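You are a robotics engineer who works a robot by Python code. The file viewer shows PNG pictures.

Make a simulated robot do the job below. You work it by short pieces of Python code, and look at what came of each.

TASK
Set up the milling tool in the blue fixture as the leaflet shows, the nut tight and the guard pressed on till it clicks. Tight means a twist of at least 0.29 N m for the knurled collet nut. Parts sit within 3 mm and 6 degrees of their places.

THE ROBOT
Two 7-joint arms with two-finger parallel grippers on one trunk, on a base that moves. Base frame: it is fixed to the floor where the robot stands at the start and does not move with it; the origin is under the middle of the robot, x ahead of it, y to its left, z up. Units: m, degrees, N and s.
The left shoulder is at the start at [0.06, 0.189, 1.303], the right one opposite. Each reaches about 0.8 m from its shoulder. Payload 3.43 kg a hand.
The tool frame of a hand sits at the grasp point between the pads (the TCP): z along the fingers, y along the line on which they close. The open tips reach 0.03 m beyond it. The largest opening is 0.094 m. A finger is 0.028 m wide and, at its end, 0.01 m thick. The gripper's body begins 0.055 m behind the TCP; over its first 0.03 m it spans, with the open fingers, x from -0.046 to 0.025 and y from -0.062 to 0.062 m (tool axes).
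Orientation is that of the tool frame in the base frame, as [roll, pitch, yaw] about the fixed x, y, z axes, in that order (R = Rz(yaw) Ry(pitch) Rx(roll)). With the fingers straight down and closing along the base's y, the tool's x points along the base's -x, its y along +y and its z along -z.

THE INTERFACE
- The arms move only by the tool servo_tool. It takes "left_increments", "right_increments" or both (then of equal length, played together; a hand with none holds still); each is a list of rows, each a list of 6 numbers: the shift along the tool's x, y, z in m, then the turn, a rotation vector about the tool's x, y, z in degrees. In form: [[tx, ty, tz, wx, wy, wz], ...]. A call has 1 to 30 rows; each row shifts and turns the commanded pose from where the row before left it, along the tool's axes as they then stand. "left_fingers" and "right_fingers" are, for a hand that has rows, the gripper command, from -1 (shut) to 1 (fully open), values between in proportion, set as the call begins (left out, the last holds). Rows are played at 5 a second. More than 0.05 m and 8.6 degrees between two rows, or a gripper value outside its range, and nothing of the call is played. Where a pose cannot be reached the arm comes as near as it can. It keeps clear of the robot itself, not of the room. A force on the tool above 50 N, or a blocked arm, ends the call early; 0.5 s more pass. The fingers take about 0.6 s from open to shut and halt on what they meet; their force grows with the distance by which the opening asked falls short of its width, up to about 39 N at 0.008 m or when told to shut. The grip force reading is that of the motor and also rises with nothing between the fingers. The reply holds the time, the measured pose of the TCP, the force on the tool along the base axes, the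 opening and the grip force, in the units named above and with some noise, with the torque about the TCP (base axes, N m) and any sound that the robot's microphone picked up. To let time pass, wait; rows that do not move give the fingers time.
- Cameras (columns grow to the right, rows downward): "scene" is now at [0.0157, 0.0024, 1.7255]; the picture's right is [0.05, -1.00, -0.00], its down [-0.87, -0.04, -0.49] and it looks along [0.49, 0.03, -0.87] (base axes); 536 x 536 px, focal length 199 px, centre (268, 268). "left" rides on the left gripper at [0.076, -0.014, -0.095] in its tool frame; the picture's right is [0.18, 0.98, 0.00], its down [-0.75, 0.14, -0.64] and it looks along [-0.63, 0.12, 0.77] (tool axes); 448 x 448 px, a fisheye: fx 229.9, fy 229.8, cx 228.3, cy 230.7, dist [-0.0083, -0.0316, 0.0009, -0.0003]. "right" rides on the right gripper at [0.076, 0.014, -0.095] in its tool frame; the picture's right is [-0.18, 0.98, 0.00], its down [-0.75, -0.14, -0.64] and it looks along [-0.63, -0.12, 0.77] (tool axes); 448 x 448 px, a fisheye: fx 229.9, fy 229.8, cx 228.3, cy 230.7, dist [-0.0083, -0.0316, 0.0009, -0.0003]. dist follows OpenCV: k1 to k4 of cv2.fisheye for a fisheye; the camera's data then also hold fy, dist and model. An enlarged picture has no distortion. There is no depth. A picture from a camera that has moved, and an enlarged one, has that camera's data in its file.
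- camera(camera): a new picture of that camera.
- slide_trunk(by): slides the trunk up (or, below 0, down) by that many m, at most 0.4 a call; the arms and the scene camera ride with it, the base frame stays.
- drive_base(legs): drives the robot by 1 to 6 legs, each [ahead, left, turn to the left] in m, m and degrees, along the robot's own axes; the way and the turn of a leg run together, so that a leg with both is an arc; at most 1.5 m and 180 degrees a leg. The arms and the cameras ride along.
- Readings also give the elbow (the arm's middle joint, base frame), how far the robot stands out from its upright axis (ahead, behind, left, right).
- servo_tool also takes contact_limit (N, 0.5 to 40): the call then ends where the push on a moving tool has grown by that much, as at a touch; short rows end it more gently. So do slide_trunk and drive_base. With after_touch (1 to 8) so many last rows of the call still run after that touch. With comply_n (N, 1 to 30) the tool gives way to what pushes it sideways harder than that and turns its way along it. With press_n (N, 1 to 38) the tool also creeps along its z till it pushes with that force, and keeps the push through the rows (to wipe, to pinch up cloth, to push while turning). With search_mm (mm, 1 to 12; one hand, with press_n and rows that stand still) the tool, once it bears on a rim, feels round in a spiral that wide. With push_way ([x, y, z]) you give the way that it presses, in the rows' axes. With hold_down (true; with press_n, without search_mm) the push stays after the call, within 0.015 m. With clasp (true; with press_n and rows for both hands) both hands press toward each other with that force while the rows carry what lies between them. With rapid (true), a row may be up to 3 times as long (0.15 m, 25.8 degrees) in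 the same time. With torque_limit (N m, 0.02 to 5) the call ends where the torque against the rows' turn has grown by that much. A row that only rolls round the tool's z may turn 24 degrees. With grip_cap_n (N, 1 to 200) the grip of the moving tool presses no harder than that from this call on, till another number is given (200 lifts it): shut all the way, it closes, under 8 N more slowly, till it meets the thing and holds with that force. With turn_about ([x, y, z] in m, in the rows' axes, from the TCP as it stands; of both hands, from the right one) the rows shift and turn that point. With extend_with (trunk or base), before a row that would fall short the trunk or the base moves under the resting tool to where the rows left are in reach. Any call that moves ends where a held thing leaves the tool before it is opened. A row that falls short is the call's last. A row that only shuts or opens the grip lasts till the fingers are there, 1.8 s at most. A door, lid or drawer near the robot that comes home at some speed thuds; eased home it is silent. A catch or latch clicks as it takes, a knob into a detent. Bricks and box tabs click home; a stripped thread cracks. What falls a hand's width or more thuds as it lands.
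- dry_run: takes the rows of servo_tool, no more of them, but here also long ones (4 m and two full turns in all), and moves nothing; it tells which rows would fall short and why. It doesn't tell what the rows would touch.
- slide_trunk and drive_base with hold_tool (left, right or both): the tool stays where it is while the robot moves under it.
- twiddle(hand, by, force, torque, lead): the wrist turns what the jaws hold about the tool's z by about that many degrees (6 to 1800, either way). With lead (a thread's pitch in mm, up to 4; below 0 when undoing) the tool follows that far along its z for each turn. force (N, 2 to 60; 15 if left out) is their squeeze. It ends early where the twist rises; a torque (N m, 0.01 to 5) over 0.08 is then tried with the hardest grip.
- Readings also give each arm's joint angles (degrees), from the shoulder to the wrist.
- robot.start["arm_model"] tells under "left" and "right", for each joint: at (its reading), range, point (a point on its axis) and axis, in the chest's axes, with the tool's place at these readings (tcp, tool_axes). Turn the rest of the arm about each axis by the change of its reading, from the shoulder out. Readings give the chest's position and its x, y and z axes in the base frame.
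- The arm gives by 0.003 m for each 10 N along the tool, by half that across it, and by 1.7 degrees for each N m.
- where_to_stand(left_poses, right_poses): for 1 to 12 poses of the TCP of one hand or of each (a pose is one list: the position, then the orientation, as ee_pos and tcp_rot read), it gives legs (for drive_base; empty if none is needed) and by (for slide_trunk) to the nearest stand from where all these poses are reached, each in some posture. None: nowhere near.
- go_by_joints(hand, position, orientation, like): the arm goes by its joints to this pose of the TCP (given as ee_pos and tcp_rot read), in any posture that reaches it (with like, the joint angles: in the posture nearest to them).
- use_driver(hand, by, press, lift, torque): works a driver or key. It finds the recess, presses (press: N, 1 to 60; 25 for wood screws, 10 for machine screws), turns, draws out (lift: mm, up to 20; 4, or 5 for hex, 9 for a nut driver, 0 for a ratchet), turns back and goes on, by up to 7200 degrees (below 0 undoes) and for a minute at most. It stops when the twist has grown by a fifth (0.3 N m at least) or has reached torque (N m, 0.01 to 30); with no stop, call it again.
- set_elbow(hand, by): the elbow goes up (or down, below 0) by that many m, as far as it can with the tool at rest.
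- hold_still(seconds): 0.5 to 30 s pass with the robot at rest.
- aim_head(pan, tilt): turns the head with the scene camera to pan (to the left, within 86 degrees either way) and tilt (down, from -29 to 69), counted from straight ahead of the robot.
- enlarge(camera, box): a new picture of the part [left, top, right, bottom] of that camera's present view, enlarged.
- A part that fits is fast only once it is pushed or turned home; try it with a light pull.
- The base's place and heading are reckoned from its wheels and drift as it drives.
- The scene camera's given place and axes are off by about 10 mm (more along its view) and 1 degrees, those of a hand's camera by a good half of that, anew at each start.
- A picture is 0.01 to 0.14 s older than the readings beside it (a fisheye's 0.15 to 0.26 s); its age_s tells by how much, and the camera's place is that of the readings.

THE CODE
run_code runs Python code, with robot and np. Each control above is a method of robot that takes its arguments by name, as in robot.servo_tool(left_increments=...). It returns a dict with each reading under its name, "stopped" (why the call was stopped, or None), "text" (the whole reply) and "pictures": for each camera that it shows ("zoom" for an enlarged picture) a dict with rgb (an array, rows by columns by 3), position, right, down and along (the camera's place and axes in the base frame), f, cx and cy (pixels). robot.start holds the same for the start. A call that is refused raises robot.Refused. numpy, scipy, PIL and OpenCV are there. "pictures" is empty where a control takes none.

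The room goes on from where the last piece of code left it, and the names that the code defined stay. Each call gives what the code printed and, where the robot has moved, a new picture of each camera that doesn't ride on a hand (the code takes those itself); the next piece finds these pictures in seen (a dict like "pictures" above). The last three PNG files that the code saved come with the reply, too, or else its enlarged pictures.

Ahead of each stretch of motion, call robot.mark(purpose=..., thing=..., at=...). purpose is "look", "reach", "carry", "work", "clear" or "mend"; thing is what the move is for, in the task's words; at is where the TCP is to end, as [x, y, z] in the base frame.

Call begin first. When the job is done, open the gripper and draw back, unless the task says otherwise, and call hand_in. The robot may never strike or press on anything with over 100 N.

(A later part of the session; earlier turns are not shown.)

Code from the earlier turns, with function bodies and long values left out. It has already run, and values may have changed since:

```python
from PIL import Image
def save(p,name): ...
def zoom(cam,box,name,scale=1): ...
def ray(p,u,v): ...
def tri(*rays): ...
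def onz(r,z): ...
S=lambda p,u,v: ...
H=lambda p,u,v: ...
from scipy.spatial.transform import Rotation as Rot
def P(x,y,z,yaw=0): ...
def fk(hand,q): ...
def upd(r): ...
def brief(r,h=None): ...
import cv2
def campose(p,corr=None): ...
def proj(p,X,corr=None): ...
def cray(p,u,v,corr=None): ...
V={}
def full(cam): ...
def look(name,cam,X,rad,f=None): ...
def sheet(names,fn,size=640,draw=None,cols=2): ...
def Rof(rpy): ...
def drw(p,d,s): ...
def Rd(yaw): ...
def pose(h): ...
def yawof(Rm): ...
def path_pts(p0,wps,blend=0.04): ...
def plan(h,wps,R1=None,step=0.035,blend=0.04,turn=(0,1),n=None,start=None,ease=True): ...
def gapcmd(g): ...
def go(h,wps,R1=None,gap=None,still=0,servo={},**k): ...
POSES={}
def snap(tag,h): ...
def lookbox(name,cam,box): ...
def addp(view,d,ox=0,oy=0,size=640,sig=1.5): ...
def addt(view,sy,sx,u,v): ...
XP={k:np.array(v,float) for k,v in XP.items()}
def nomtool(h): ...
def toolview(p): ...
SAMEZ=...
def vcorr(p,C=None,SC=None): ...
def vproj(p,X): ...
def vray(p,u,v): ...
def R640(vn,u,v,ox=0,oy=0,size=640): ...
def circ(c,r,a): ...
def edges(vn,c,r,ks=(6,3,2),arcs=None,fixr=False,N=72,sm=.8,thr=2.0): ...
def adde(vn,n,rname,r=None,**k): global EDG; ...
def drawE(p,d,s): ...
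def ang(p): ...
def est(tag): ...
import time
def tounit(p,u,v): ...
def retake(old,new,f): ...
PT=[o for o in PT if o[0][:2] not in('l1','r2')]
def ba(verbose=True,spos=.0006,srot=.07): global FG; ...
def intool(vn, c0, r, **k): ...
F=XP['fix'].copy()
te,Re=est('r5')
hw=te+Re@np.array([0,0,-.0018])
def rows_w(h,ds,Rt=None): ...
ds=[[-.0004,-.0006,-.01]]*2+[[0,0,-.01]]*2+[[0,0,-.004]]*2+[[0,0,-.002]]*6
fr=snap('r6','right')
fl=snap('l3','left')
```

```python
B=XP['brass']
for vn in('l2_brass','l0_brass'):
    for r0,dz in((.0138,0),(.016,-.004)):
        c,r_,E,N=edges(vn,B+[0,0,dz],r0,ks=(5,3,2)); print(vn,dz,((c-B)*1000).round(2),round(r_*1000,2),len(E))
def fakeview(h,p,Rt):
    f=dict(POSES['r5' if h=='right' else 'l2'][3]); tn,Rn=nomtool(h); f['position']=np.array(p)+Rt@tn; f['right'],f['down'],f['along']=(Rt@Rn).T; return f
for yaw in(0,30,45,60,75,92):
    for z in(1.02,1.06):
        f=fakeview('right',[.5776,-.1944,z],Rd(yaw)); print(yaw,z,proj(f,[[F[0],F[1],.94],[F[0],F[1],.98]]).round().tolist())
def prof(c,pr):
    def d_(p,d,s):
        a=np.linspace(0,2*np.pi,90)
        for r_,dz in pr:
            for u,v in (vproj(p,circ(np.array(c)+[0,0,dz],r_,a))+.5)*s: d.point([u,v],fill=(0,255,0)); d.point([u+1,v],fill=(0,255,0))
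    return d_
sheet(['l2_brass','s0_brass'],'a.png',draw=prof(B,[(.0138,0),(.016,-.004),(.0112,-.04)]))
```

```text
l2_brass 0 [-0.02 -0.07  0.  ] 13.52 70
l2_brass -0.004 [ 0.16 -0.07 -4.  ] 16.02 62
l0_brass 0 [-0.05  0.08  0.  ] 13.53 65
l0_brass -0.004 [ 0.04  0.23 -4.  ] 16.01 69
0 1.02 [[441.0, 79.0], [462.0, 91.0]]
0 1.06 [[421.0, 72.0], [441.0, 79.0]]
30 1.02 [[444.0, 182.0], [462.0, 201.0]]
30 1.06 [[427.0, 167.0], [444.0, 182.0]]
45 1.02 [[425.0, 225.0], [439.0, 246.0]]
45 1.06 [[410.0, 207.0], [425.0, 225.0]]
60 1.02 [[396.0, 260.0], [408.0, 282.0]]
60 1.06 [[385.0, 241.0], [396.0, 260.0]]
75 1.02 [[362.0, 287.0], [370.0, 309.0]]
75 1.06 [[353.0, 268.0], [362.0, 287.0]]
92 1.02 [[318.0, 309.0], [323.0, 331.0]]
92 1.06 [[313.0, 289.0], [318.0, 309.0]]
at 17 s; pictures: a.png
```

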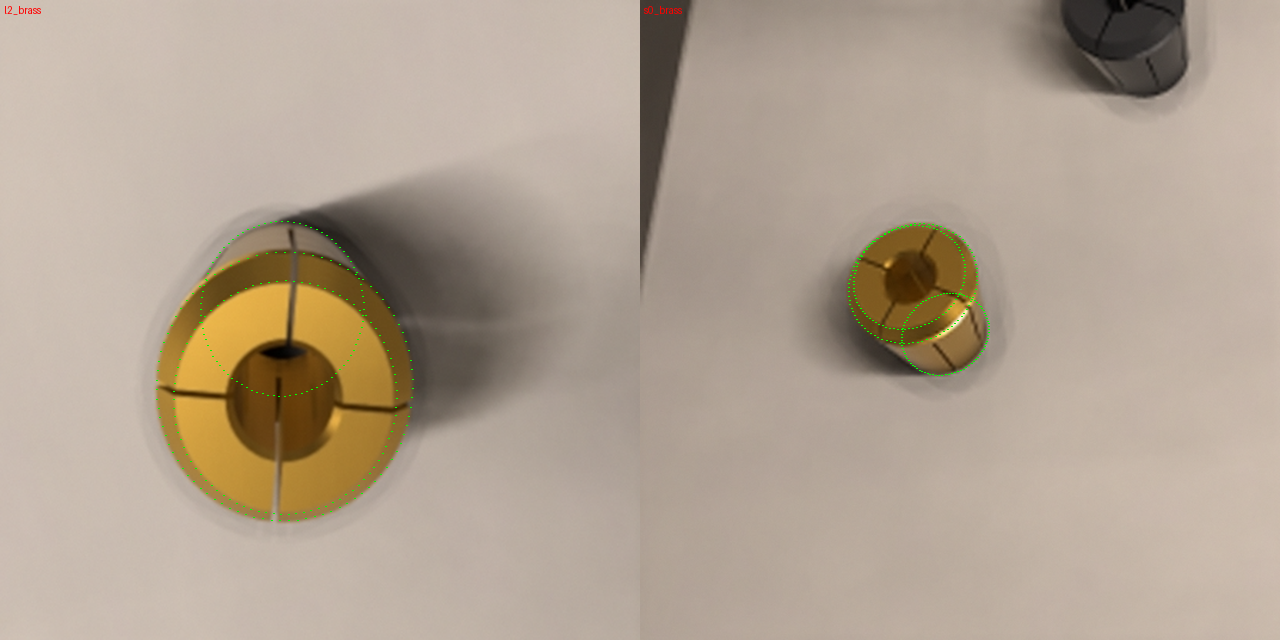

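```python
C=XP['cut'].copy()
robot.mark(purpose='clear',thing='tool holder',at=[C[0],C[1],1.02])
p0=np.array([.4798,.0451,.9385])
rows=[[0]*6]+plan('right',[[p0[0],p0[1],1.02],[C[0],C[1],1.02]],Rd(45),start=(p0,Rd(92.3)),step=.035,blend=.035,turn=(.2,1))
r=brief(robot.servo_tool(right_increments=rows,right_fingers=gapcmd(.056)),'right')
time.sleep(.6)
fr=snap('r7','right'); fl=snap('l3','left')
look('l2_seat','left',[F[0],F[1],.92],.045,fl); lookbox('r7_seat','right',[385,180,448,250]); look('s1_seat','scene',[F[0],F[1],.90],.06)
look('r7_cut','right',C-[0,0,.025],.035,fr); look('r7_guard','right',XP['guard']-[0,0,.02],.04,fr); lookbox('r7_fix','right',[340,130,448,250])
sheet(['l2_seat','r7_seat','s1_seat','r7_fix'],'a.png'); sheet(['r7_cut','r7_guard'],'b.png')
te,Re=est('l2'); GB=np.array([B[0],B[1],B[2]+.020])
robot.mark(purpose='reach',thing='brass collet',at=GB.tolist())
r=go('left',[GB],Rd(-25),start=(te,Re),step=.03)
time.sleep(.6)
fl=snap('l4','left'); look('l4_brass','left',B-[0,0,.01],.03,fl)
bc,E=intool('l4_brass',[0,0,.02],.01352,ks=(14,5,2))
sheet(['l4_brass'],'c.png')
```

```text
t 21.9 stopped: None
  right [0.5742, -0.1946, 1.0195] [179.9, 0.2, -135.0] F [0.9, -0.2, 0.5] T [-0.02, -0.02, 0.03] gap 0.0555 0.1
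  > right joints allow a turn about the tool's z of: [210.0, -120.0]
t 24.2 stopped: None
  left [0.4177, 0.2632, 0.8564] [-179.9, -0.1, 154.9] F [0.0, 0.9, -0.3] T [0.0, -0.02, -0.03] gap 0.0549 0.0
  > left joints allow a turn about the tool's z of: [130.0, -210.0]
l4_brass in tool [-32.77   7.49  79.23] at given z [ 6.85 -1.36 20.  ] r 8.89 4 / 72
at 24 s; pictures: scene, a.png, b.png, c.png
```

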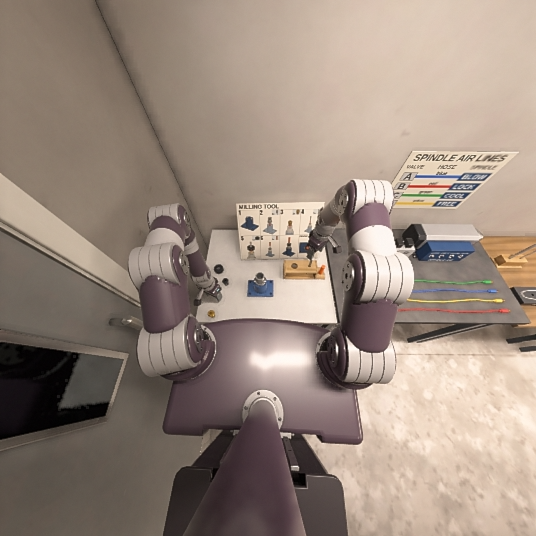

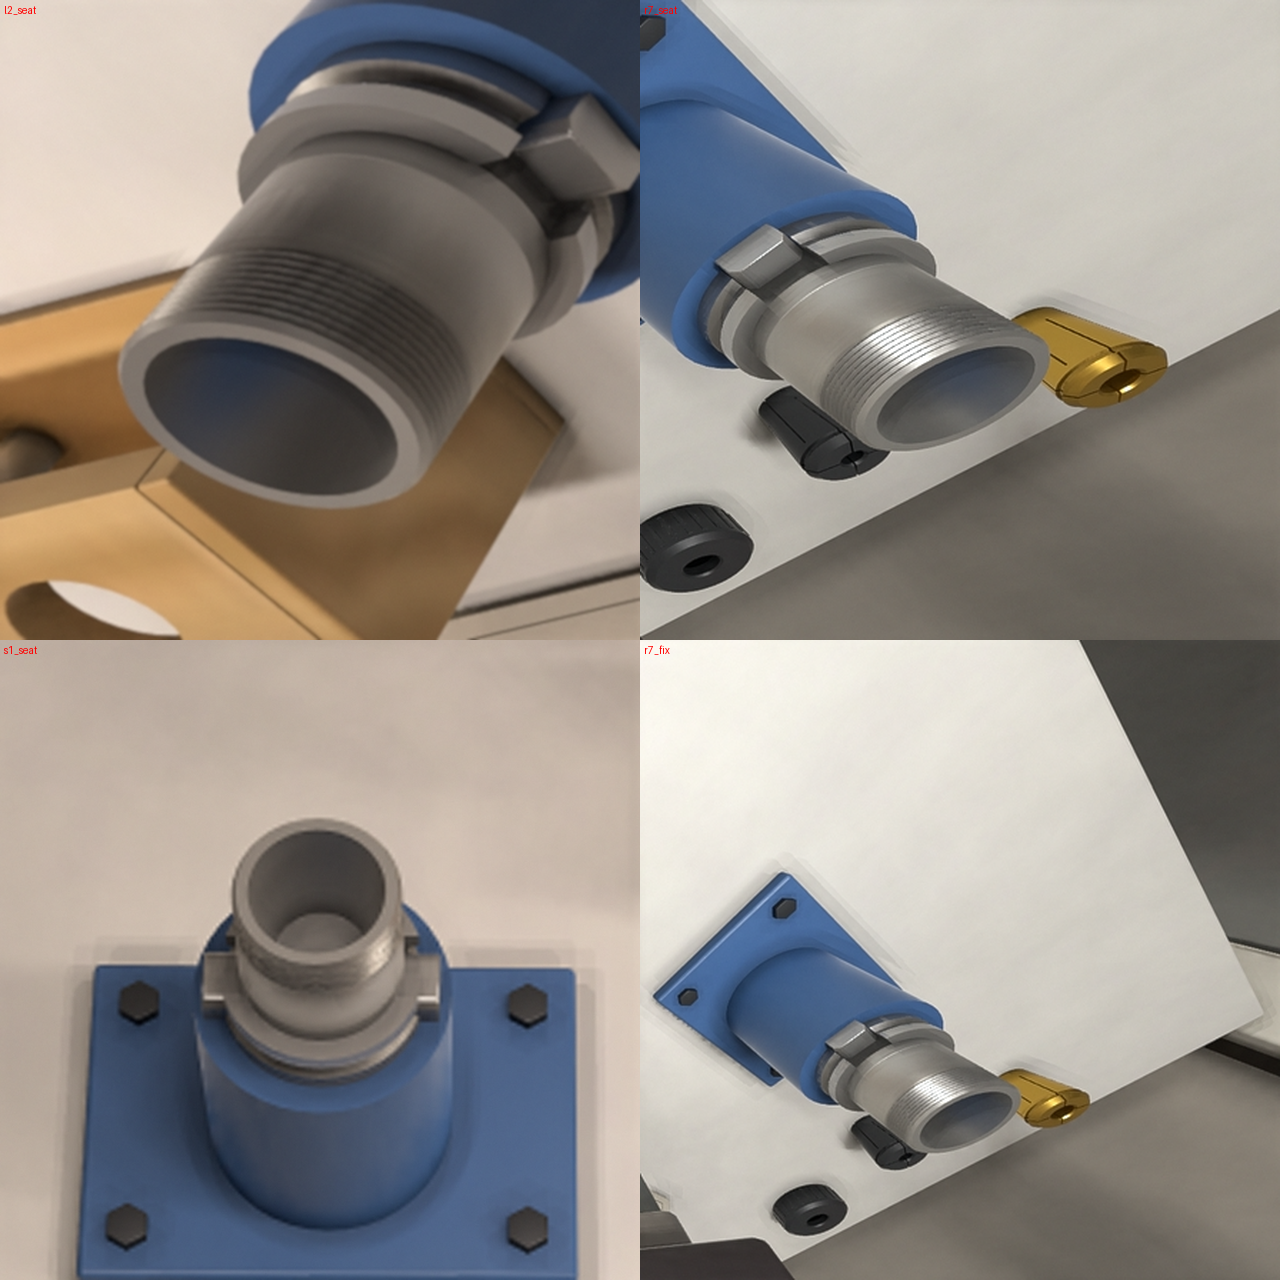

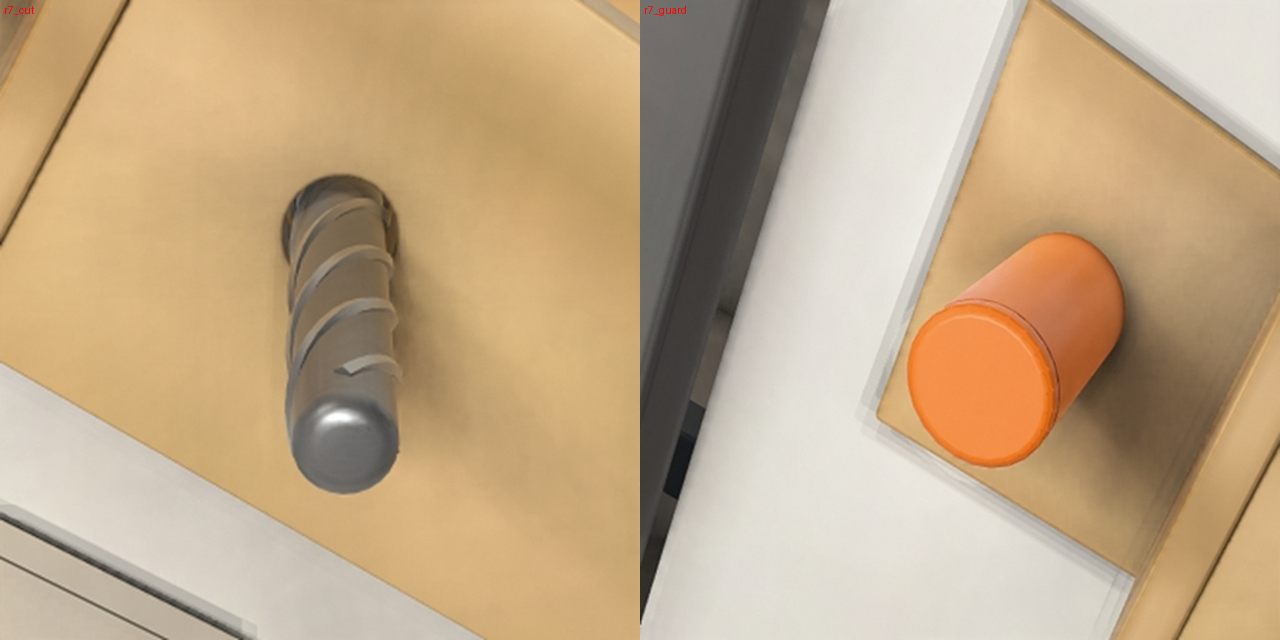

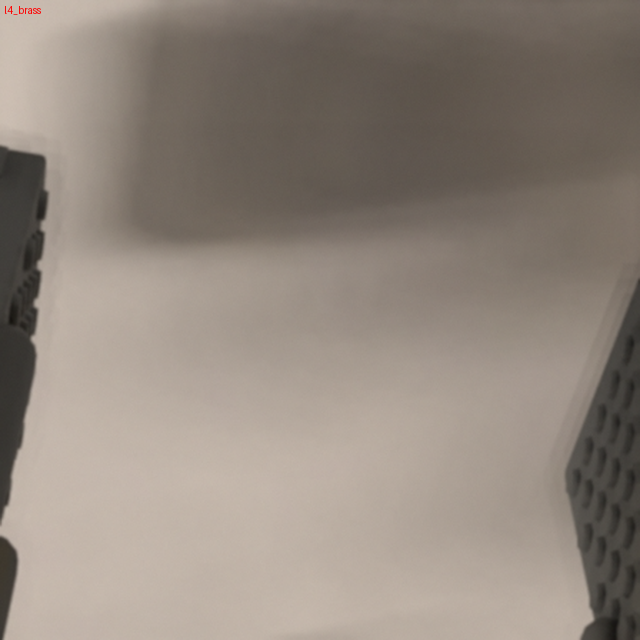

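```python
fs=full('scene'); fl=full('left')
lookbox('s2_brass','scene',[190,280,240,330]); 
Image.fromarray(fl['rgb']).resize((896,896),Image.LANCZOS).save('b.png')
sheet(['s2_brass'],'a.png',size=896)
print(r['text'])
print(np.array(plan('left',[GB],Rd(-25),start=(te,Re),step=.03)).round(4))
```

```text
clock: 24.2
left_ee_pos: [0.4177, 0.2632, 0.8564]
left_tcp_rot: [-179.9, -0.1, 154.9]
left_contact_force: [0.0, 0.9, -0.3]
left_ft_torque: [0.0, -0.02, -0.03]
left_finger_gap: 0.0549
left_finger_force: 0.0
left_joint angles: [14.5, 64.3, 26.7, 97.7, 0.3, -8.7, -39.7]
left_elbow: [0.4222, 0.2637, 1.3377]
right_ee_pos: [0.5759, -0.1957, 1.0197]
right_tcp_rot: [179.9, 0.2, -135.0]
right_contact_force: [0.5, 0.5, 0.6]
right_ft_torque: [0.02, -0.05, -0.02]
right_finger_gap: 0.0555
right_finger_force: 0.0
right_joint angles: [0.9, 44.3, 25.4, 79.2, 0.3, 30.8, -46.2]
right_elbow: [0.4035, -0.1938, 1.4395]
left joints allow a turn about the tool's z of: [130.0, -210.0]
trunk travel left (down, up): [-0.875, 0.115]
robot x, y, heading: [0.0679, 0.0039, -0.1]
stands out: [0.556, 0.241, 0.32, 0.262]
chest position: [0.0738, -0.0002, 1.3045]
chest axes: [[1.0, 0.0002, -0.0022], [-0.0002, 1.0, -0.0003], [0.0022, 0.0003, 1.0]]
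head pan, tilt: [2.9, 60.3]
[[-0.      0.      0.0073  0.0022 -0.0016  0.003 ]
 [-0.      0.0001  0.0176  0.0053 -0.0038  0.0072]
 [-0.      0.0001  0.0259  0.0078 -0.0057  0.0106]
 [-0.      0.0001  0.0259  0.0078 -0.0057  0.0106]
 [-0.      0.0001  0.0259  0.0078 -0.0057  0.0106]
 [-0.      0.0001  0.0259  0.0078 -0.0057  0.0106]
 [-0.      0.0001  0.0233  0.007  -0.0051  0.0095]
 [-0.      0.0001  0.0147  0.0044 -0.0032  0.006 ]
 [-0.      0.      0.006   0.0018 -0.0013  0.0025]]
at 24 s; pictures: b.png, a.png
```

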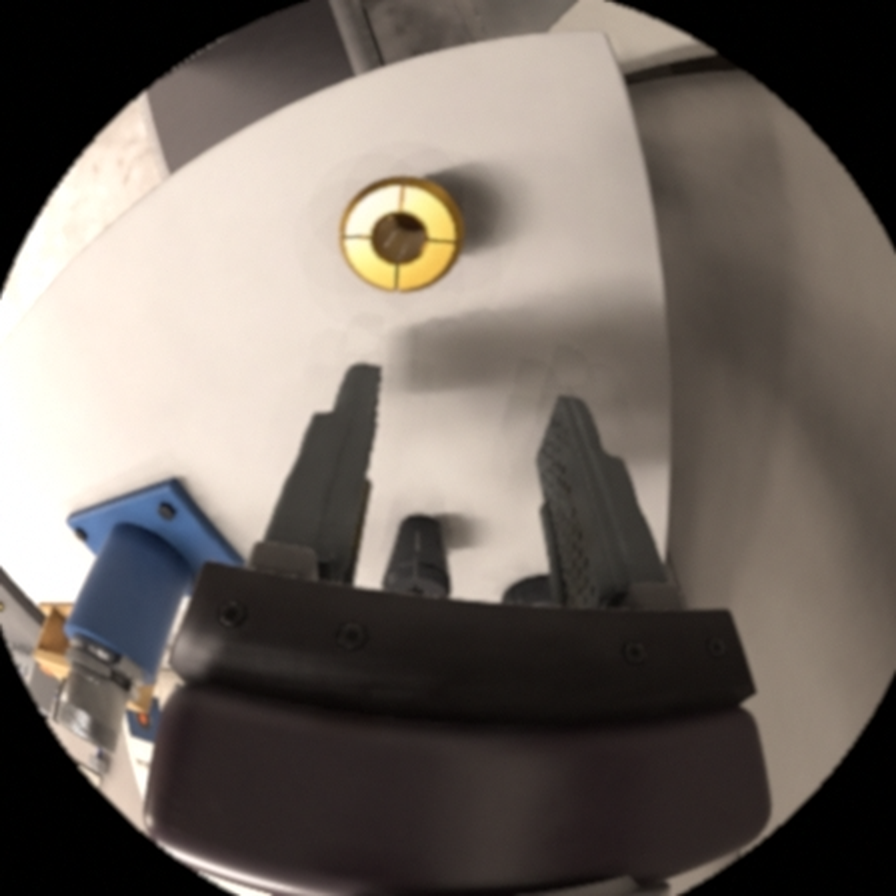

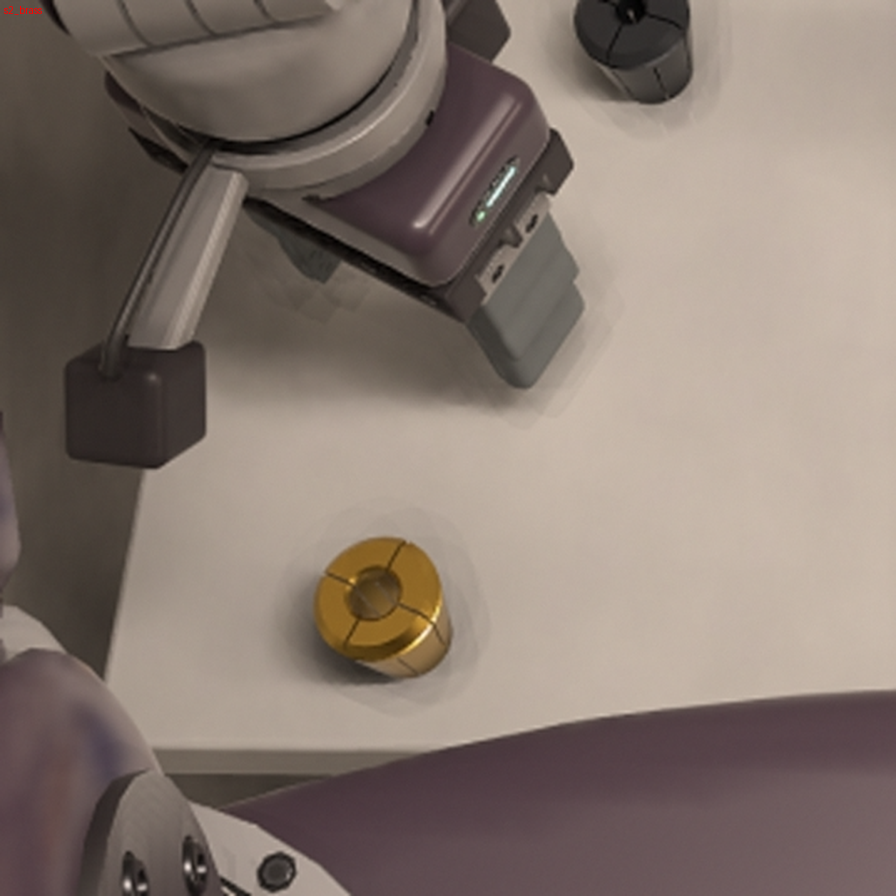

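```python
print('before descent (right cam):',onz(R640('r7_seat',1120,383,640),B[2]),' black',onz(R640('r7_seat',851,458,640),B[2]),' nut',onz(R640('r7_seat',701,566,640),XP['nut'][2]))
print('old',B,XP['black'],XP['nut'])
B2=onz(R640('s2_brass',373,592,size=896),B[2]); print('scene now',B2, 'black',onz(R640('s2_brass',630,8,size=896),B[2]))
look('l4_brass','left',B2,.025,fl); lookbox('l4_fix','left',[25,230,125,330]); 
c,r_,E,N=edges('l4_brass',B2,.01352,ks=(14,5,2)); print(c,r_,len(E))
c,r_,E,N=edges('l4_brass',c,.00726,ks=(5,2)); print(c,r_,len(E))
# earlier left full pictures
Image.fromarray(np.hstack([POSES['l2'][3]['rgb'],POSES['l3'][3]['rgb']])).resize((1344,672)).save('b.png')
sheet(['l4_brass','l4_fix'],'a.png',draw=prof(c,[(.0135,0),(.016,-.004),(.00726,0)]))
```

```text
before descent (right cam): [0.4166 0.2654 0.8388]  black [0.4966 0.2226 0.8388]  nut [0.5748 0.2729 0.8225]
old [0.4175 0.2623 0.8388] [0.4974 0.2212 0.8386] [0.5759 0.2723 0.8225]
scene now [0.3313 0.2619 0.8388] black [0.4985 0.2213 0.8388]
[0.3258 0.2626 0.8388] 0.016155961904168792 8
[0.3258 0.2626 0.8388] 0.00726 0
at 24 s; pictures: b.png, a.png
```

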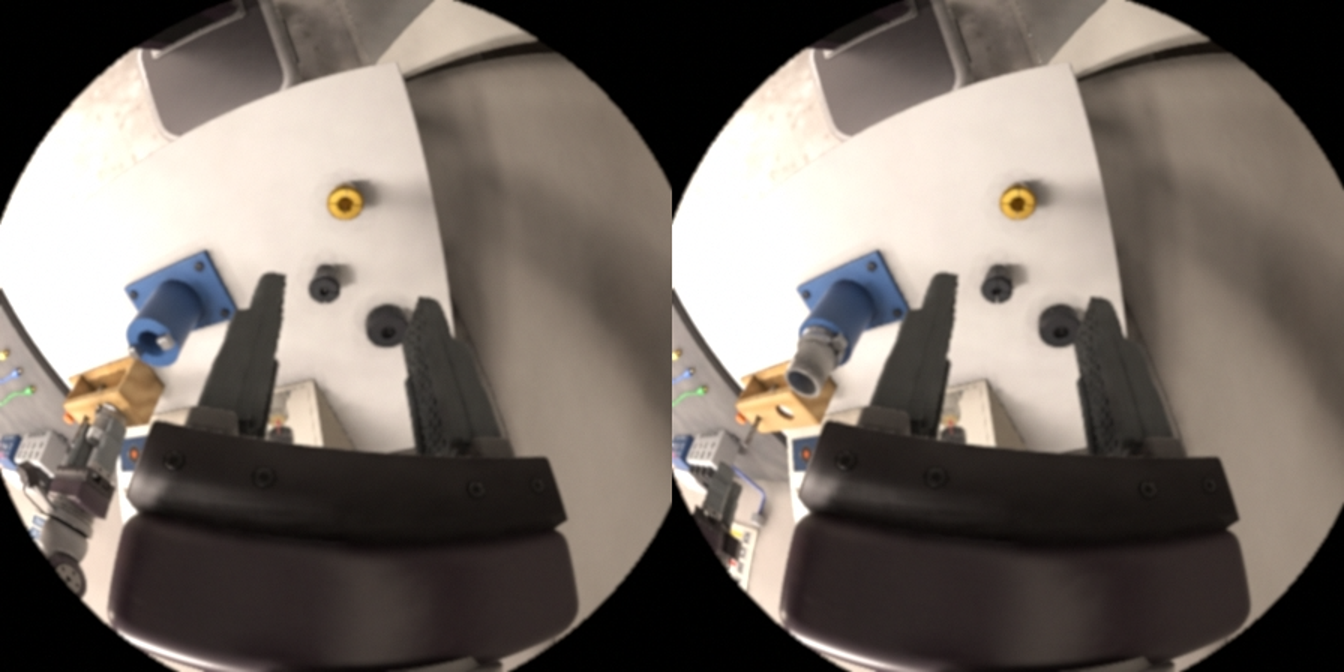

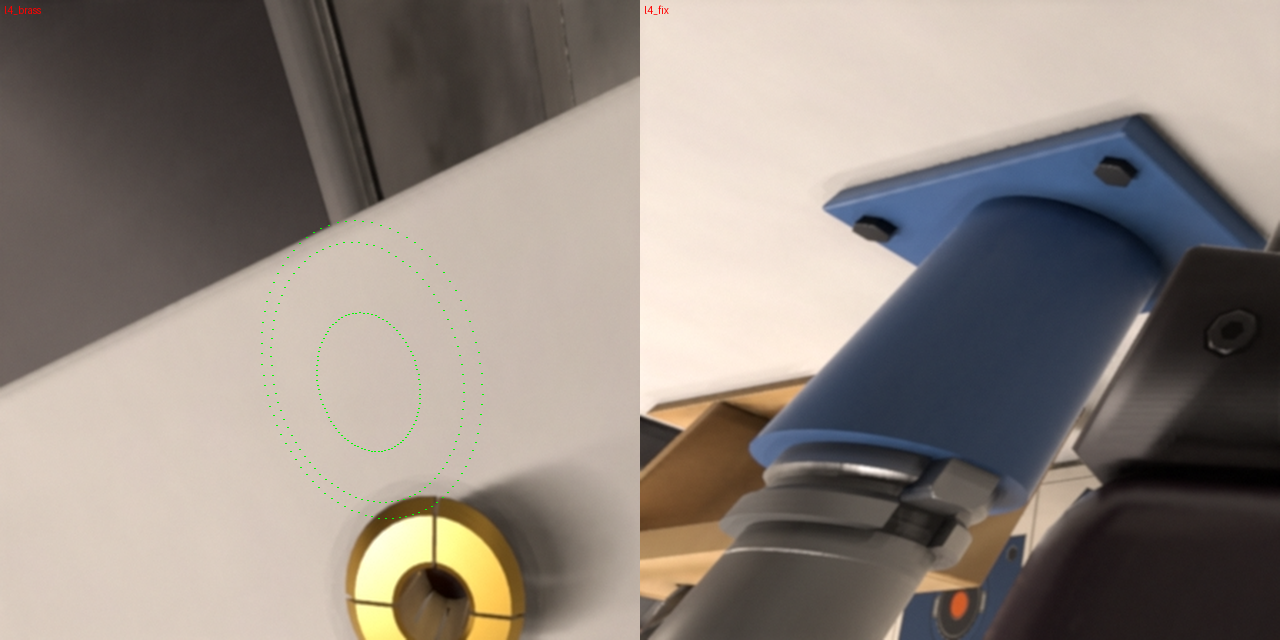

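```python
time.sleep(.5)
print('left ray on z',onz(R640('l4_brass',433,603),B[2]))
print(tri(R640('l4_brass',433,603),R640('s2_brass',373,592,size=896)))
fs=full('scene'); fl=full('left'); fr=full('right')
lookbox('s3_brass','scene',[190,280,240,330]); lookbox('l4_brass','left',[160,77,240,157]); lookbox('r7_seat2','right',[385,180,448,250])
print(fs['position'],fs['along'],V['s2_brass']['position'],V['s2_brass']['f'],V['s2_brass']['cx'],V['s2_brass']['cy'])
sheet(['s3_brass','l4_brass','r7_seat2'],'a.png')
```

```text
left ray on z [0.3543 0.2621 0.8388]
(array([0.3454, 0.2632, 0.8279]), array([10.9, 10.9]))
[0.0883 0.0042 1.7265] [ 0.4922  0.0247 -0.8701] [0.0883 0.0042 1.7265] 2129.5 836.2 -128.6
at 24 s; pictures: a.png
```

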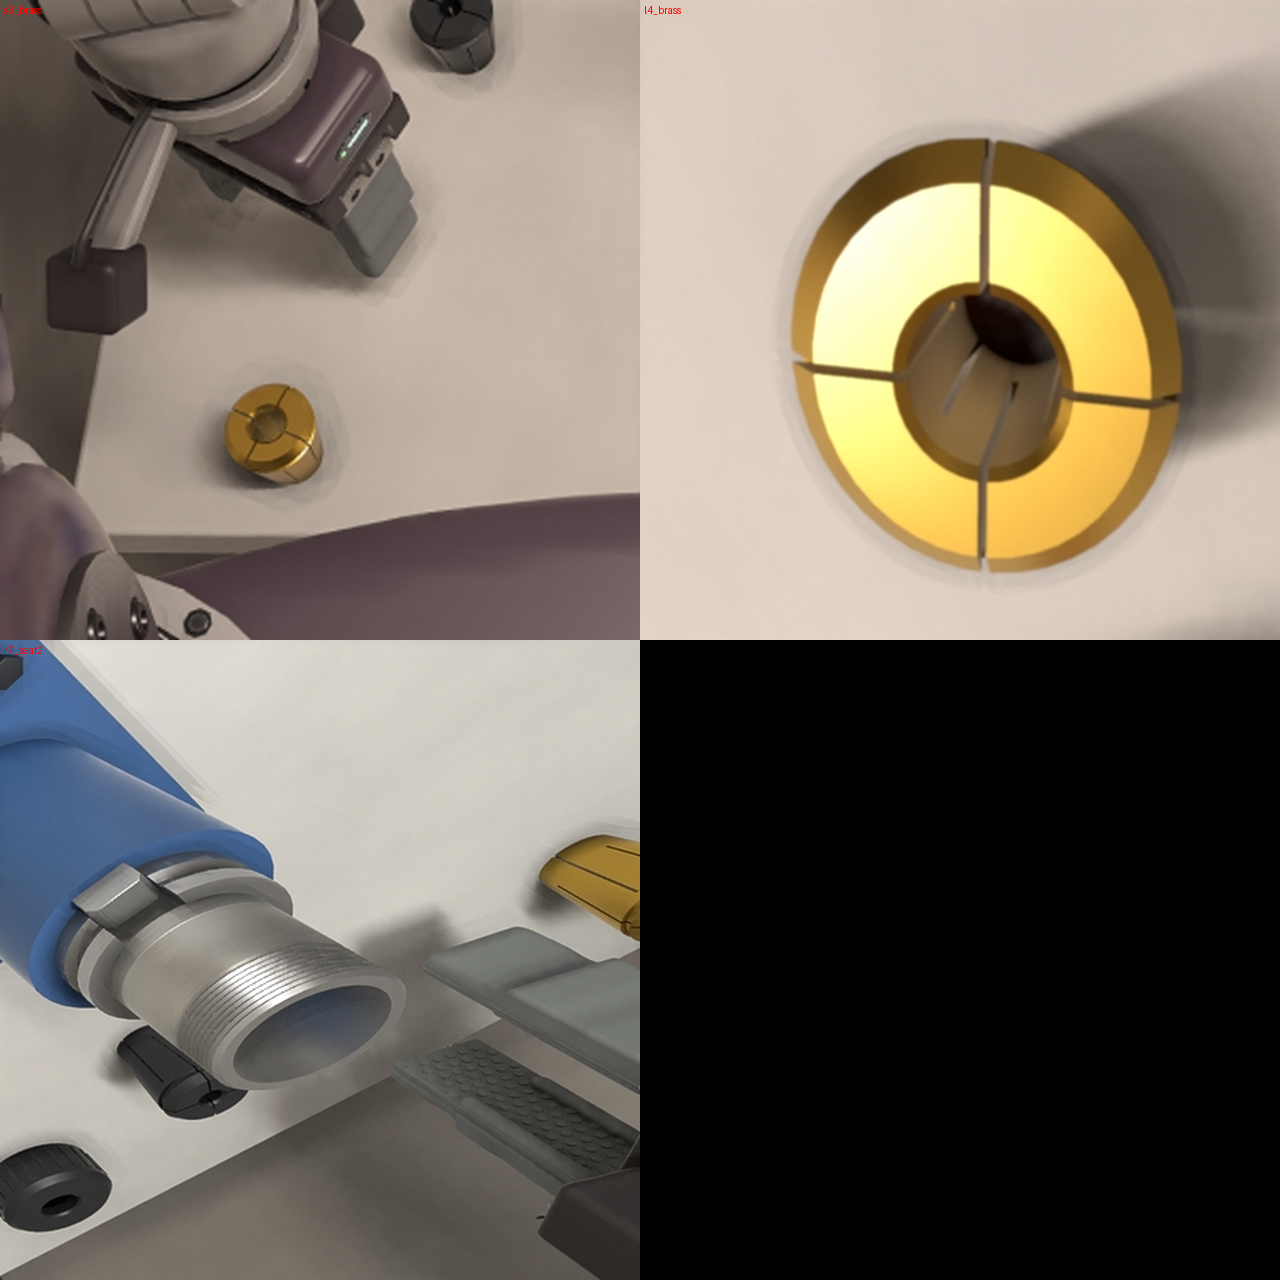

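```python
print('left cam',fl['position'],fl['along'])
print('bolts',onz(R640('l4_fix',1115,173,640),XP['bNL'][2]),XP['bNL'],onz(R640('l4_fix',872,231,640),XP['bNL'][2]),XP['bNR'])
print('brass L',onz(R640('l4_brass',983,382,640),B[2]))
print('brass S',onz(R640('s3_brass',266,423),B[2]),'base S',onz(R640('s3_brass',293,458),B[2]-.04))
print('edge S',onz(R640('s3_brass',78,536),B[2]-.04),onz(R640('s3_brass',300,537),B[2]-.04))
def fray(f,u,v):
    K=np.array([[f['f'],0,f['cx']],[0,f['fy'],f['cy']],[0,0,1]]); x,y=cv2.fisheye.undistortPoints(np.array([[[u,v]]],float),K,np.array(f['dist'],float))[0,0]
    t,Rc=campose(f); d=Rc@np.array([x,y,1]); return t,d/np.linalg.norm(d)
print('edge L',onz(fray(fl,303,16),B[2]-.04),onz(fray(fl,182,37),B[2]-.04),'black base',onz(fray(fl,211,258),B[2]-.04))
print('finger S',onz(R640('s3_brass',372,277),.8264),onz(R640('s3_brass',417,228),.8264))
t,Rt=pose('left'); print('finger expected',t+Rt@[.014,-.037,.03],t+Rt@[-.014,-.037,.03])
print('base R',onz(R640('r7_seat2',572,872,0,640),B[2]-.04))
```

```text
left cam [0.3432 0.282  0.9528] [ 0.6209 -0.1588 -0.7676]
bolts [0.4444 0.0975 0.8126] [0.4451 0.0947 0.8126] [ 0.4483 -0.0057  0.8126] [ 0.4493 -0.009   0.8126]
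brass L [0.3551 0.262  0.8388]
brass S [0.3312 0.2621 0.8388] base S [0.3299 0.2616 0.7988]
edge S [0.2977 0.3347 0.7988] [0.3011 0.2538 0.7988]
edge L [0.3    0.3395 0.7988] [0.3023 0.2608 0.7988] black base [0.4896 0.2247 0.7988]
finger S [0.3915 0.2366 0.8264] [0.4115 0.2229 0.8264]
finger expected [0.3893 0.2356 0.8265] [0.4146 0.2237 0.8264]
base R [0.3577 0.2673 0.7988]
at 24 s; pictures: none, as the robot has not moved
```

```python
r=brief(robot.hold_still(seconds=.6))
fs=full('scene'); fl=snap('l4','left'); fr=snap('r8','right')
lookbox('s4_brass','scene',[190,280,240,330]); 
Image.fromarray(fl['rgb']).resize((896,896),Image.LANCZOS).save('b.png')
sheet(['s4_brass'],'a.png')
```

```text
t 24.8 stopped: None
  left [0.4176, 0.2634, 0.8565] [-179.9, -0.1, 154.9] F [-0.9, 0.5, -0.4] T [-0.02, 0.03, 0.02] gap 0.0549 0.0
  right [0.5759, -0.1957, 1.0197] [179.9, 0.2, -135.0] F [-0.2, 0.0, -0.6] T [-0.02, 0.05, 0.04] gap 0.0555 0.1
at 25 s; pictures: scene, b.png, a.png
```

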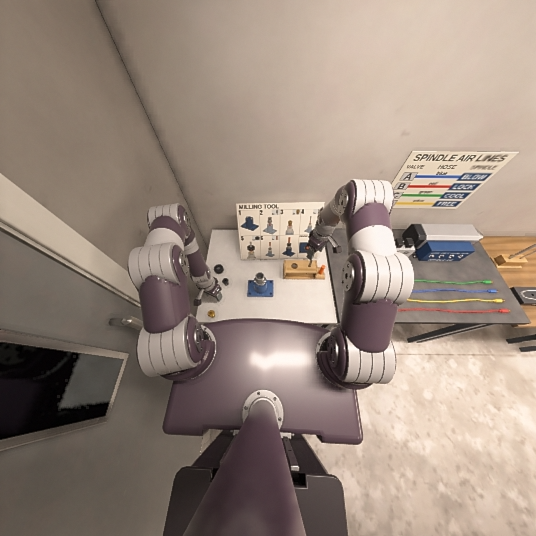

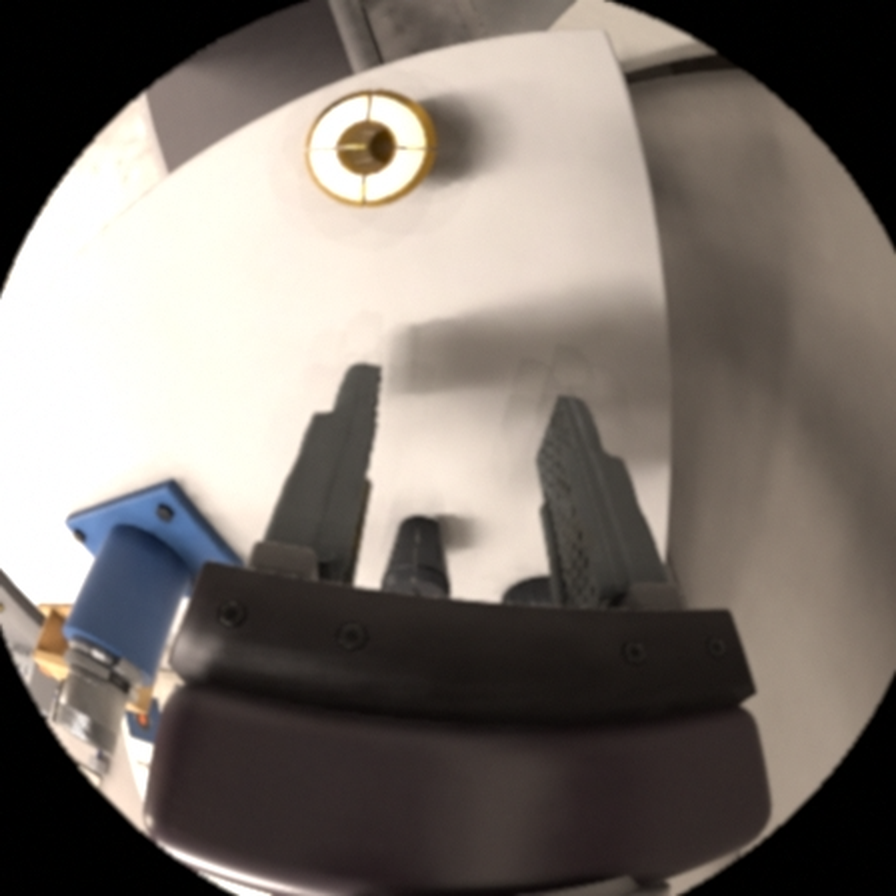

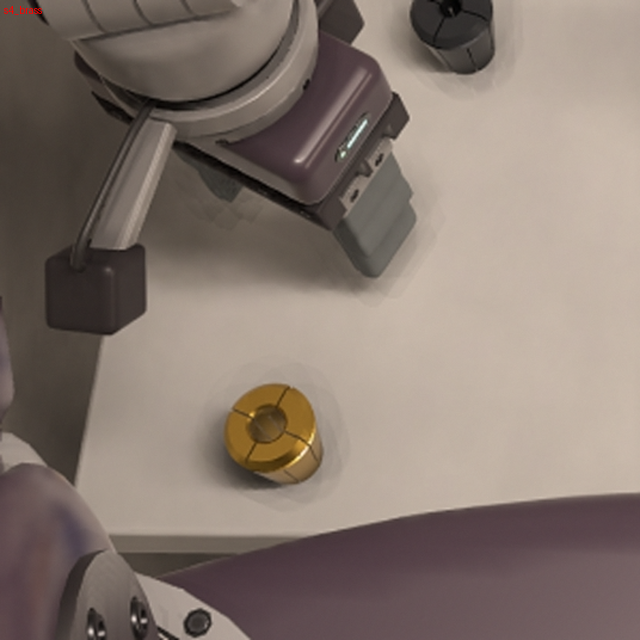

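```python
look('l4_brass','left',B2,.022,fl); lookbox('l4_fix','left',[25,230,125,330]); lookbox('r8_fix','right',[340,130,448,250]); lookbox('r8_seat','right',[385,180,448,250])
look('r8_cut','right',C-[0,0,.025],.035,fr); look('r8_guard','right',XP['guard']-[0,0,.02],.04,fr); look('s4_seat','scene',[F[0],F[1],.88],.075)
c,r_,E,N=edges('l4_brass',B2,.01352,ks=(20,6,2)); print(c,r_,len(E))
c2,r_,E,N=edges('l4_brass',c,.00726,ks=(8,2)); print(c2,r_,len(E))
sheet(['l4_brass','l4_fix','r8_fix','s4_seat'],'a.png',draw=prof(c,[(.0135,0),(.016,-.004),(.00726,0)]))
```

```text
[0.3303 0.2614 0.8388] 0.013723087688863931 70
[0.3302 0.2614 0.8388] 0.00727609006497083 72
at 25 s; pictures: a.png
```

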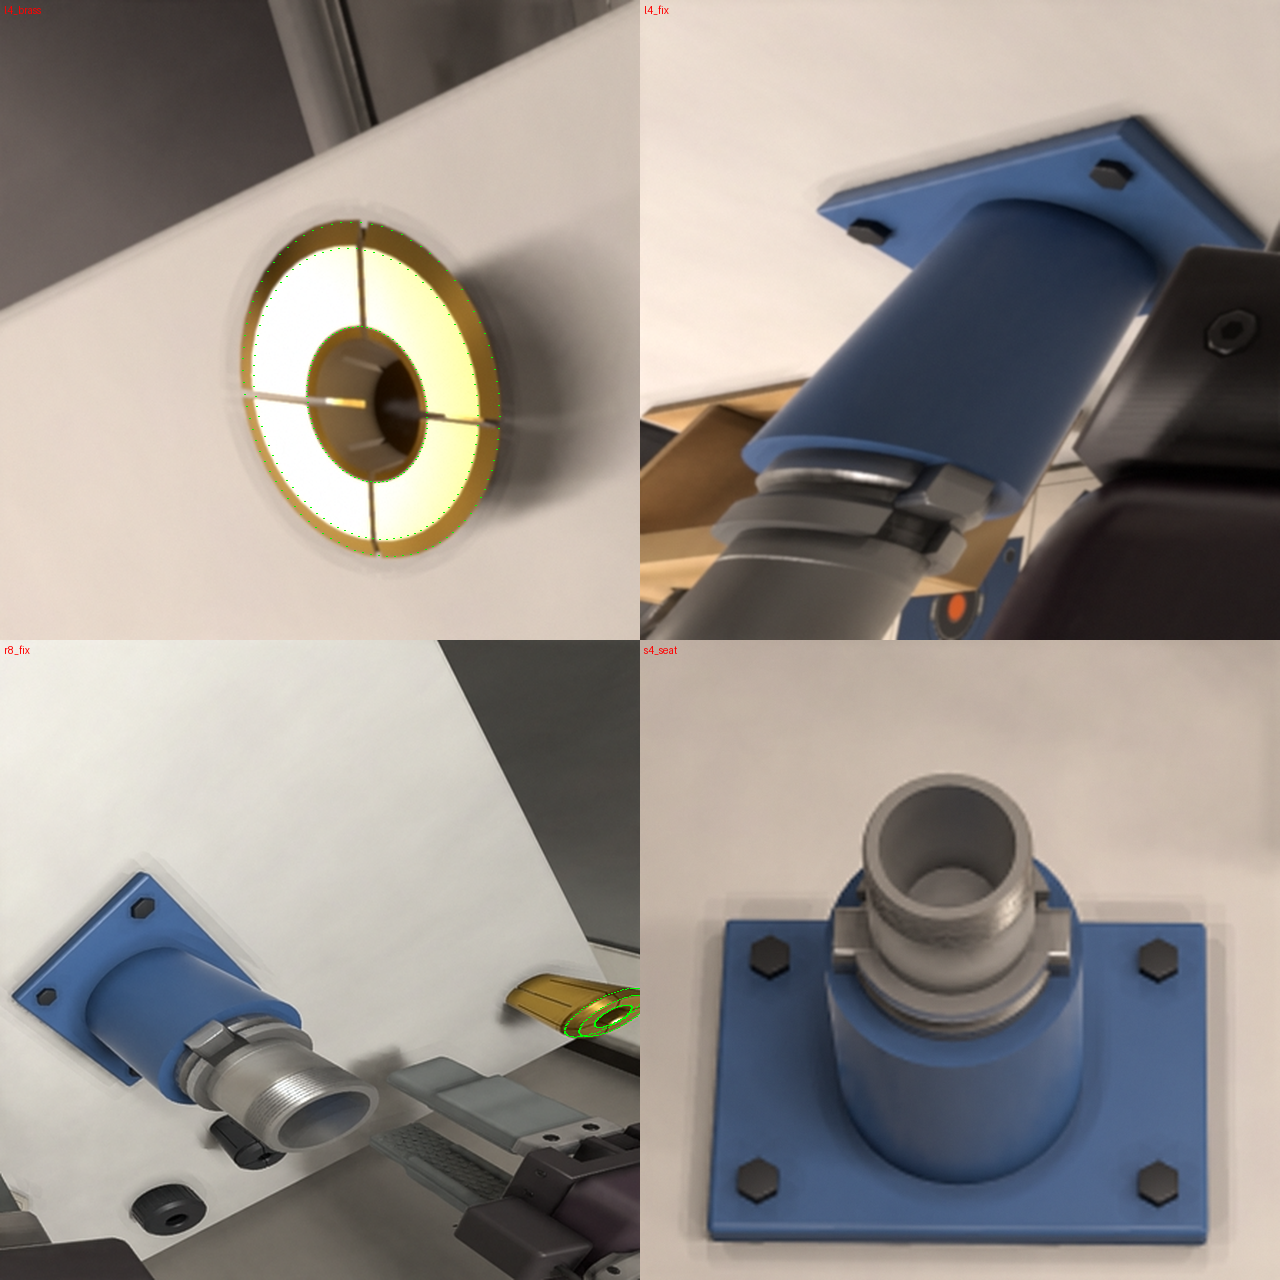

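```python
XP['brass2']=c.copy(); XP['seat']=np.array([F[0],F[1],.942]); SAMEZ.append(('brass','brass2'))
addp('l4_fix',dict(bNL=(1108,177),bNR=(867,236)),ox=640,sig=2)
addp('r8_fix',dict(bNR=(143,909),bFR=(48,997),nut=(178,1220),brass2=(612,1019)),oy=640,sig=2)
addp('s4_seat',dict(bFL=(770,956),bFR=(1159,959),bNL=(757,1179),bNR=(1158,1182)),ox=640,oy=640)
addp('s4_brass',dict(brass2=(266,423)),sig=2)
adde('l4_brass','brass2','brassi')
for vn in('s4_seat','r8_seat','l2_seat'): adde(vn,'seat','holdi',ks=(8,4,2) if vn[0]!='s' else (4,2,2))
PT=[o for o in PT if not(o[0]=='r3_guard')]
ba(verbose=['fix','seat','brass2','cut','guard','nut'])
te,Re=est('l4'); print(te,POSES['l4'][0])
B=XP['brass2'].copy(); GB=np.array([B[0],B[1],B[2]+.020])
robot.mark(purpose='mend',thing='brass collet',at=GB.tolist())
r=go('left',[[te[0]-.012,te[1],GB[2]+.028],[GB[0]+.004,GB[1],GB[2]+.028],GB],Rd(-25),start=(te,Re),step=.02,blend=.018,still=2)
fl=snap('l5','left'); look('l5_brass','left',B-[0,0,.01],.03,fl)
bc,E=intool('l5_brass',[0,0,.02],.01352,ks=(14,5,2))
sheet(['l5_brass'],'c.png')
```

```text
l4_brass brassi d [-0.  0.] r 7.28 72 / 72
s4_seat holdi d [-0.4  0. ] r 16.1 72 / 72
r8_seat holdi d [-0.2 -1.4] r 16.06 72 / 72
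l2_seat holdi d [-0.1  1.2] r 16.13 72 / 72
cost 116.8 n 1807 worst [('r0_fix', 'fixi', 2.6), ('r0_fix', 'kL', 2.3), ('r0_fix', 'fixo', 1.9), ('r1_fix', 'fixo', 1.9), ('s0_hold', 'rB', 1.9)]
  fix [0.479  0.0439 0.8854] [0.4 0.3 1.1]
  cut [ 0.5775 -0.1945  0.9342] [0.7 0.5 1.3]
  guard [ 0.5808 -0.2653  0.8768] [0.9 1.1 1.9]
  nut [0.5756 0.272  0.8227] [0.7 0.6 1.4]
  brass2 [0.3305 0.2616 0.8392] [0.6 0.5 1.2]
  seat [0.4795 0.0442 0.9415] [0.4 0.4 1.1]
 rad {'fixo': 31.9, 'fixi': 17.42, 'holdi': 16.16, 'brassi': 7.24} fg [0.0138 0.0299 0.0009]
  left [-2.7 -6.5 -3.5] [-0.28  0.07  0.12] sd [0.3 0.7 1. ] [0.11 0.1  0.07]
  right [-3.  -2.4  0.6] [ 0.38 -0.74 -0.06] sd [0.2 0.7 1. ] [0.09 0.08 0.06]
  scene [  8.7   3.7 -10.9] [-0.38  0.51  0.08] sd [2.1 2.2 1.7] [0.14 0.13 0.09]
 stops {'l0': [-0.6, -1.1, 1.9], 'l2': [0.6, -0.4, -0.1], 'l4': [0.2, 0.0, 0.1], 'r0': [-0.1, 0.2, 2.1], 'r1': [-0.0, -2.1, 0.5], 'r3': [-0.4, -0.3, -1.2], 'r5': [-0.1, 0.2, -0.8], 'r8': [-0.1, 0.5, 0.1], 's0': [0.1, 0.1, -0.0], 's4': [-0.1, -0.1, -0.0]}
[0.4184 0.2631 0.8578] [0.4176 0.2634 0.8565]
t 27.1 stopped: None
  left [0.3296, 0.2606, 0.8603] [-179.9, -0.1, 154.9] F [0.2, 0.3, -0.2] T [0.04, 0.01, 0.0] gap 0.0549 0.1
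  > left joints allow a turn about the tool's z of: [120.0, -210.0]
l5_brass in tool [-0.03  0.5  21.48] at given z [ 1.04  0.26 20.  ] r 13.35 65 / 72
at 27 s; pictures: scene, c.png
```

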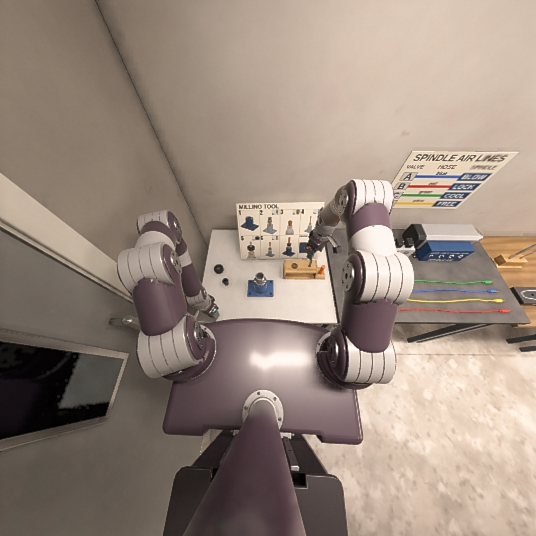

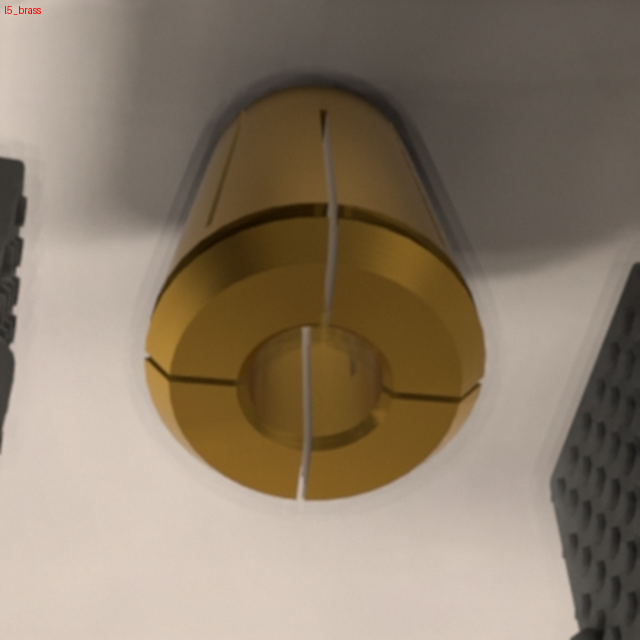

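```python
robot.mark(purpose='reach',thing='brass collet',at=(GB-[0,0,.001]).tolist())
r=brief(robot.servo_tool(left_increments=[[0,.0003,.0014,0,0,0]]+[[0]*6]*4,left_fingers=-1,grip_cap_n=22),'left')
fl=snap('l6','left'); look('l6_brass','left',B-[0,0,.01],.03,fl)
bc,E=intool('l6_brass',[0,0,.02],.01352,ks=(14,5,2))
sheet(['l6_brass'],'c.png')
```

```text
t 28.6 stopped: None
  left [0.3304, 0.2621, 0.8594] [-179.9, -0.1, 154.9] F [-0.3, -0.5, -0.4] T [-0.02, 0.01, 0.03] gap 0.0313 18.7
  > left joints allow a turn about the tool's z of: [120.0, -210.0]
l6_brass in tool [-0.61 -0.04 19.79] at given z [-0.77 -0.01 20.  ] r 13.55 59 / 72
at 29 s; pictures: scene, c.png
```

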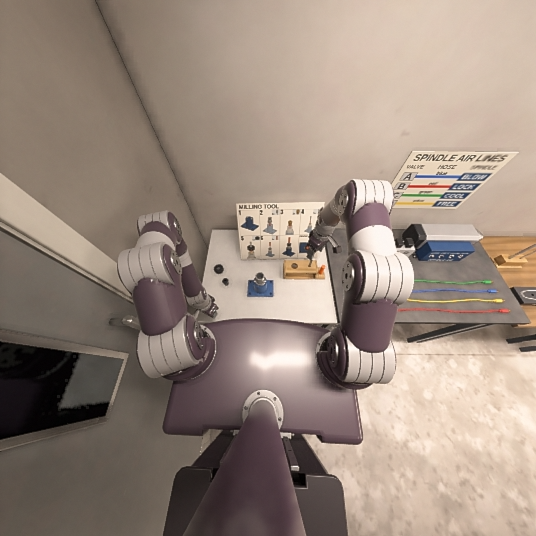

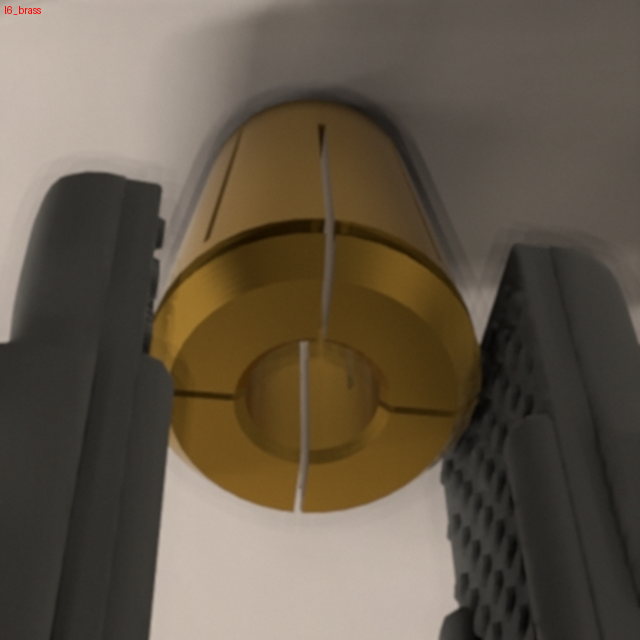

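```python
S_=XP['seat'].copy(); p0=np.array([.3302,.2615,.859])
T=S_-Rd(-25)@np.array([-.0006,0,0]); T[2]=1.008
robot.mark(purpose='carry',thing='brass collet',at=T.tolist())
r=go('left',[[p0[0],p0[1],.96],[T[0]-.02,T[1]+.03,1.04],[T[0],T[1],1.03],T],Rd(-25),start=(p0,Rd(-25)),step=.032,blend=[.06,.03,.015],still=2)
fl=snap('l7','left'); fr=snap('r8','right')
look('l7_brass','left',T-[0,0,.05],.035,fl); look('l7_fix','left',[F[0],F[1],.87],.07,fl); lookbox('r8_col','right',[400,195,448,265]); 
bc,E=intool('l7_brass',[0,0,.02],.01352,ks=(14,5,2))
sheet(['l7_brass','l7_fix','r8_col'],'c.png')
```

```text
t 32.7 stopped: None
  left [0.4788, 0.0451, 1.008] [-179.9, -0.1, 154.9] F [0.8, 0.4, -1.2] T [0.01, 0.01, 0.03] gap 0.0313 23.1
  > left joints allow a turn about the tool's z of: [170.0, -170.0]
l7_brass in tool [-0.42 -0.08 19.46] at given z [-0.82  0.   20.  ] r 13.58 58 / 72
at 33 s; pictures: scene, c.png
```

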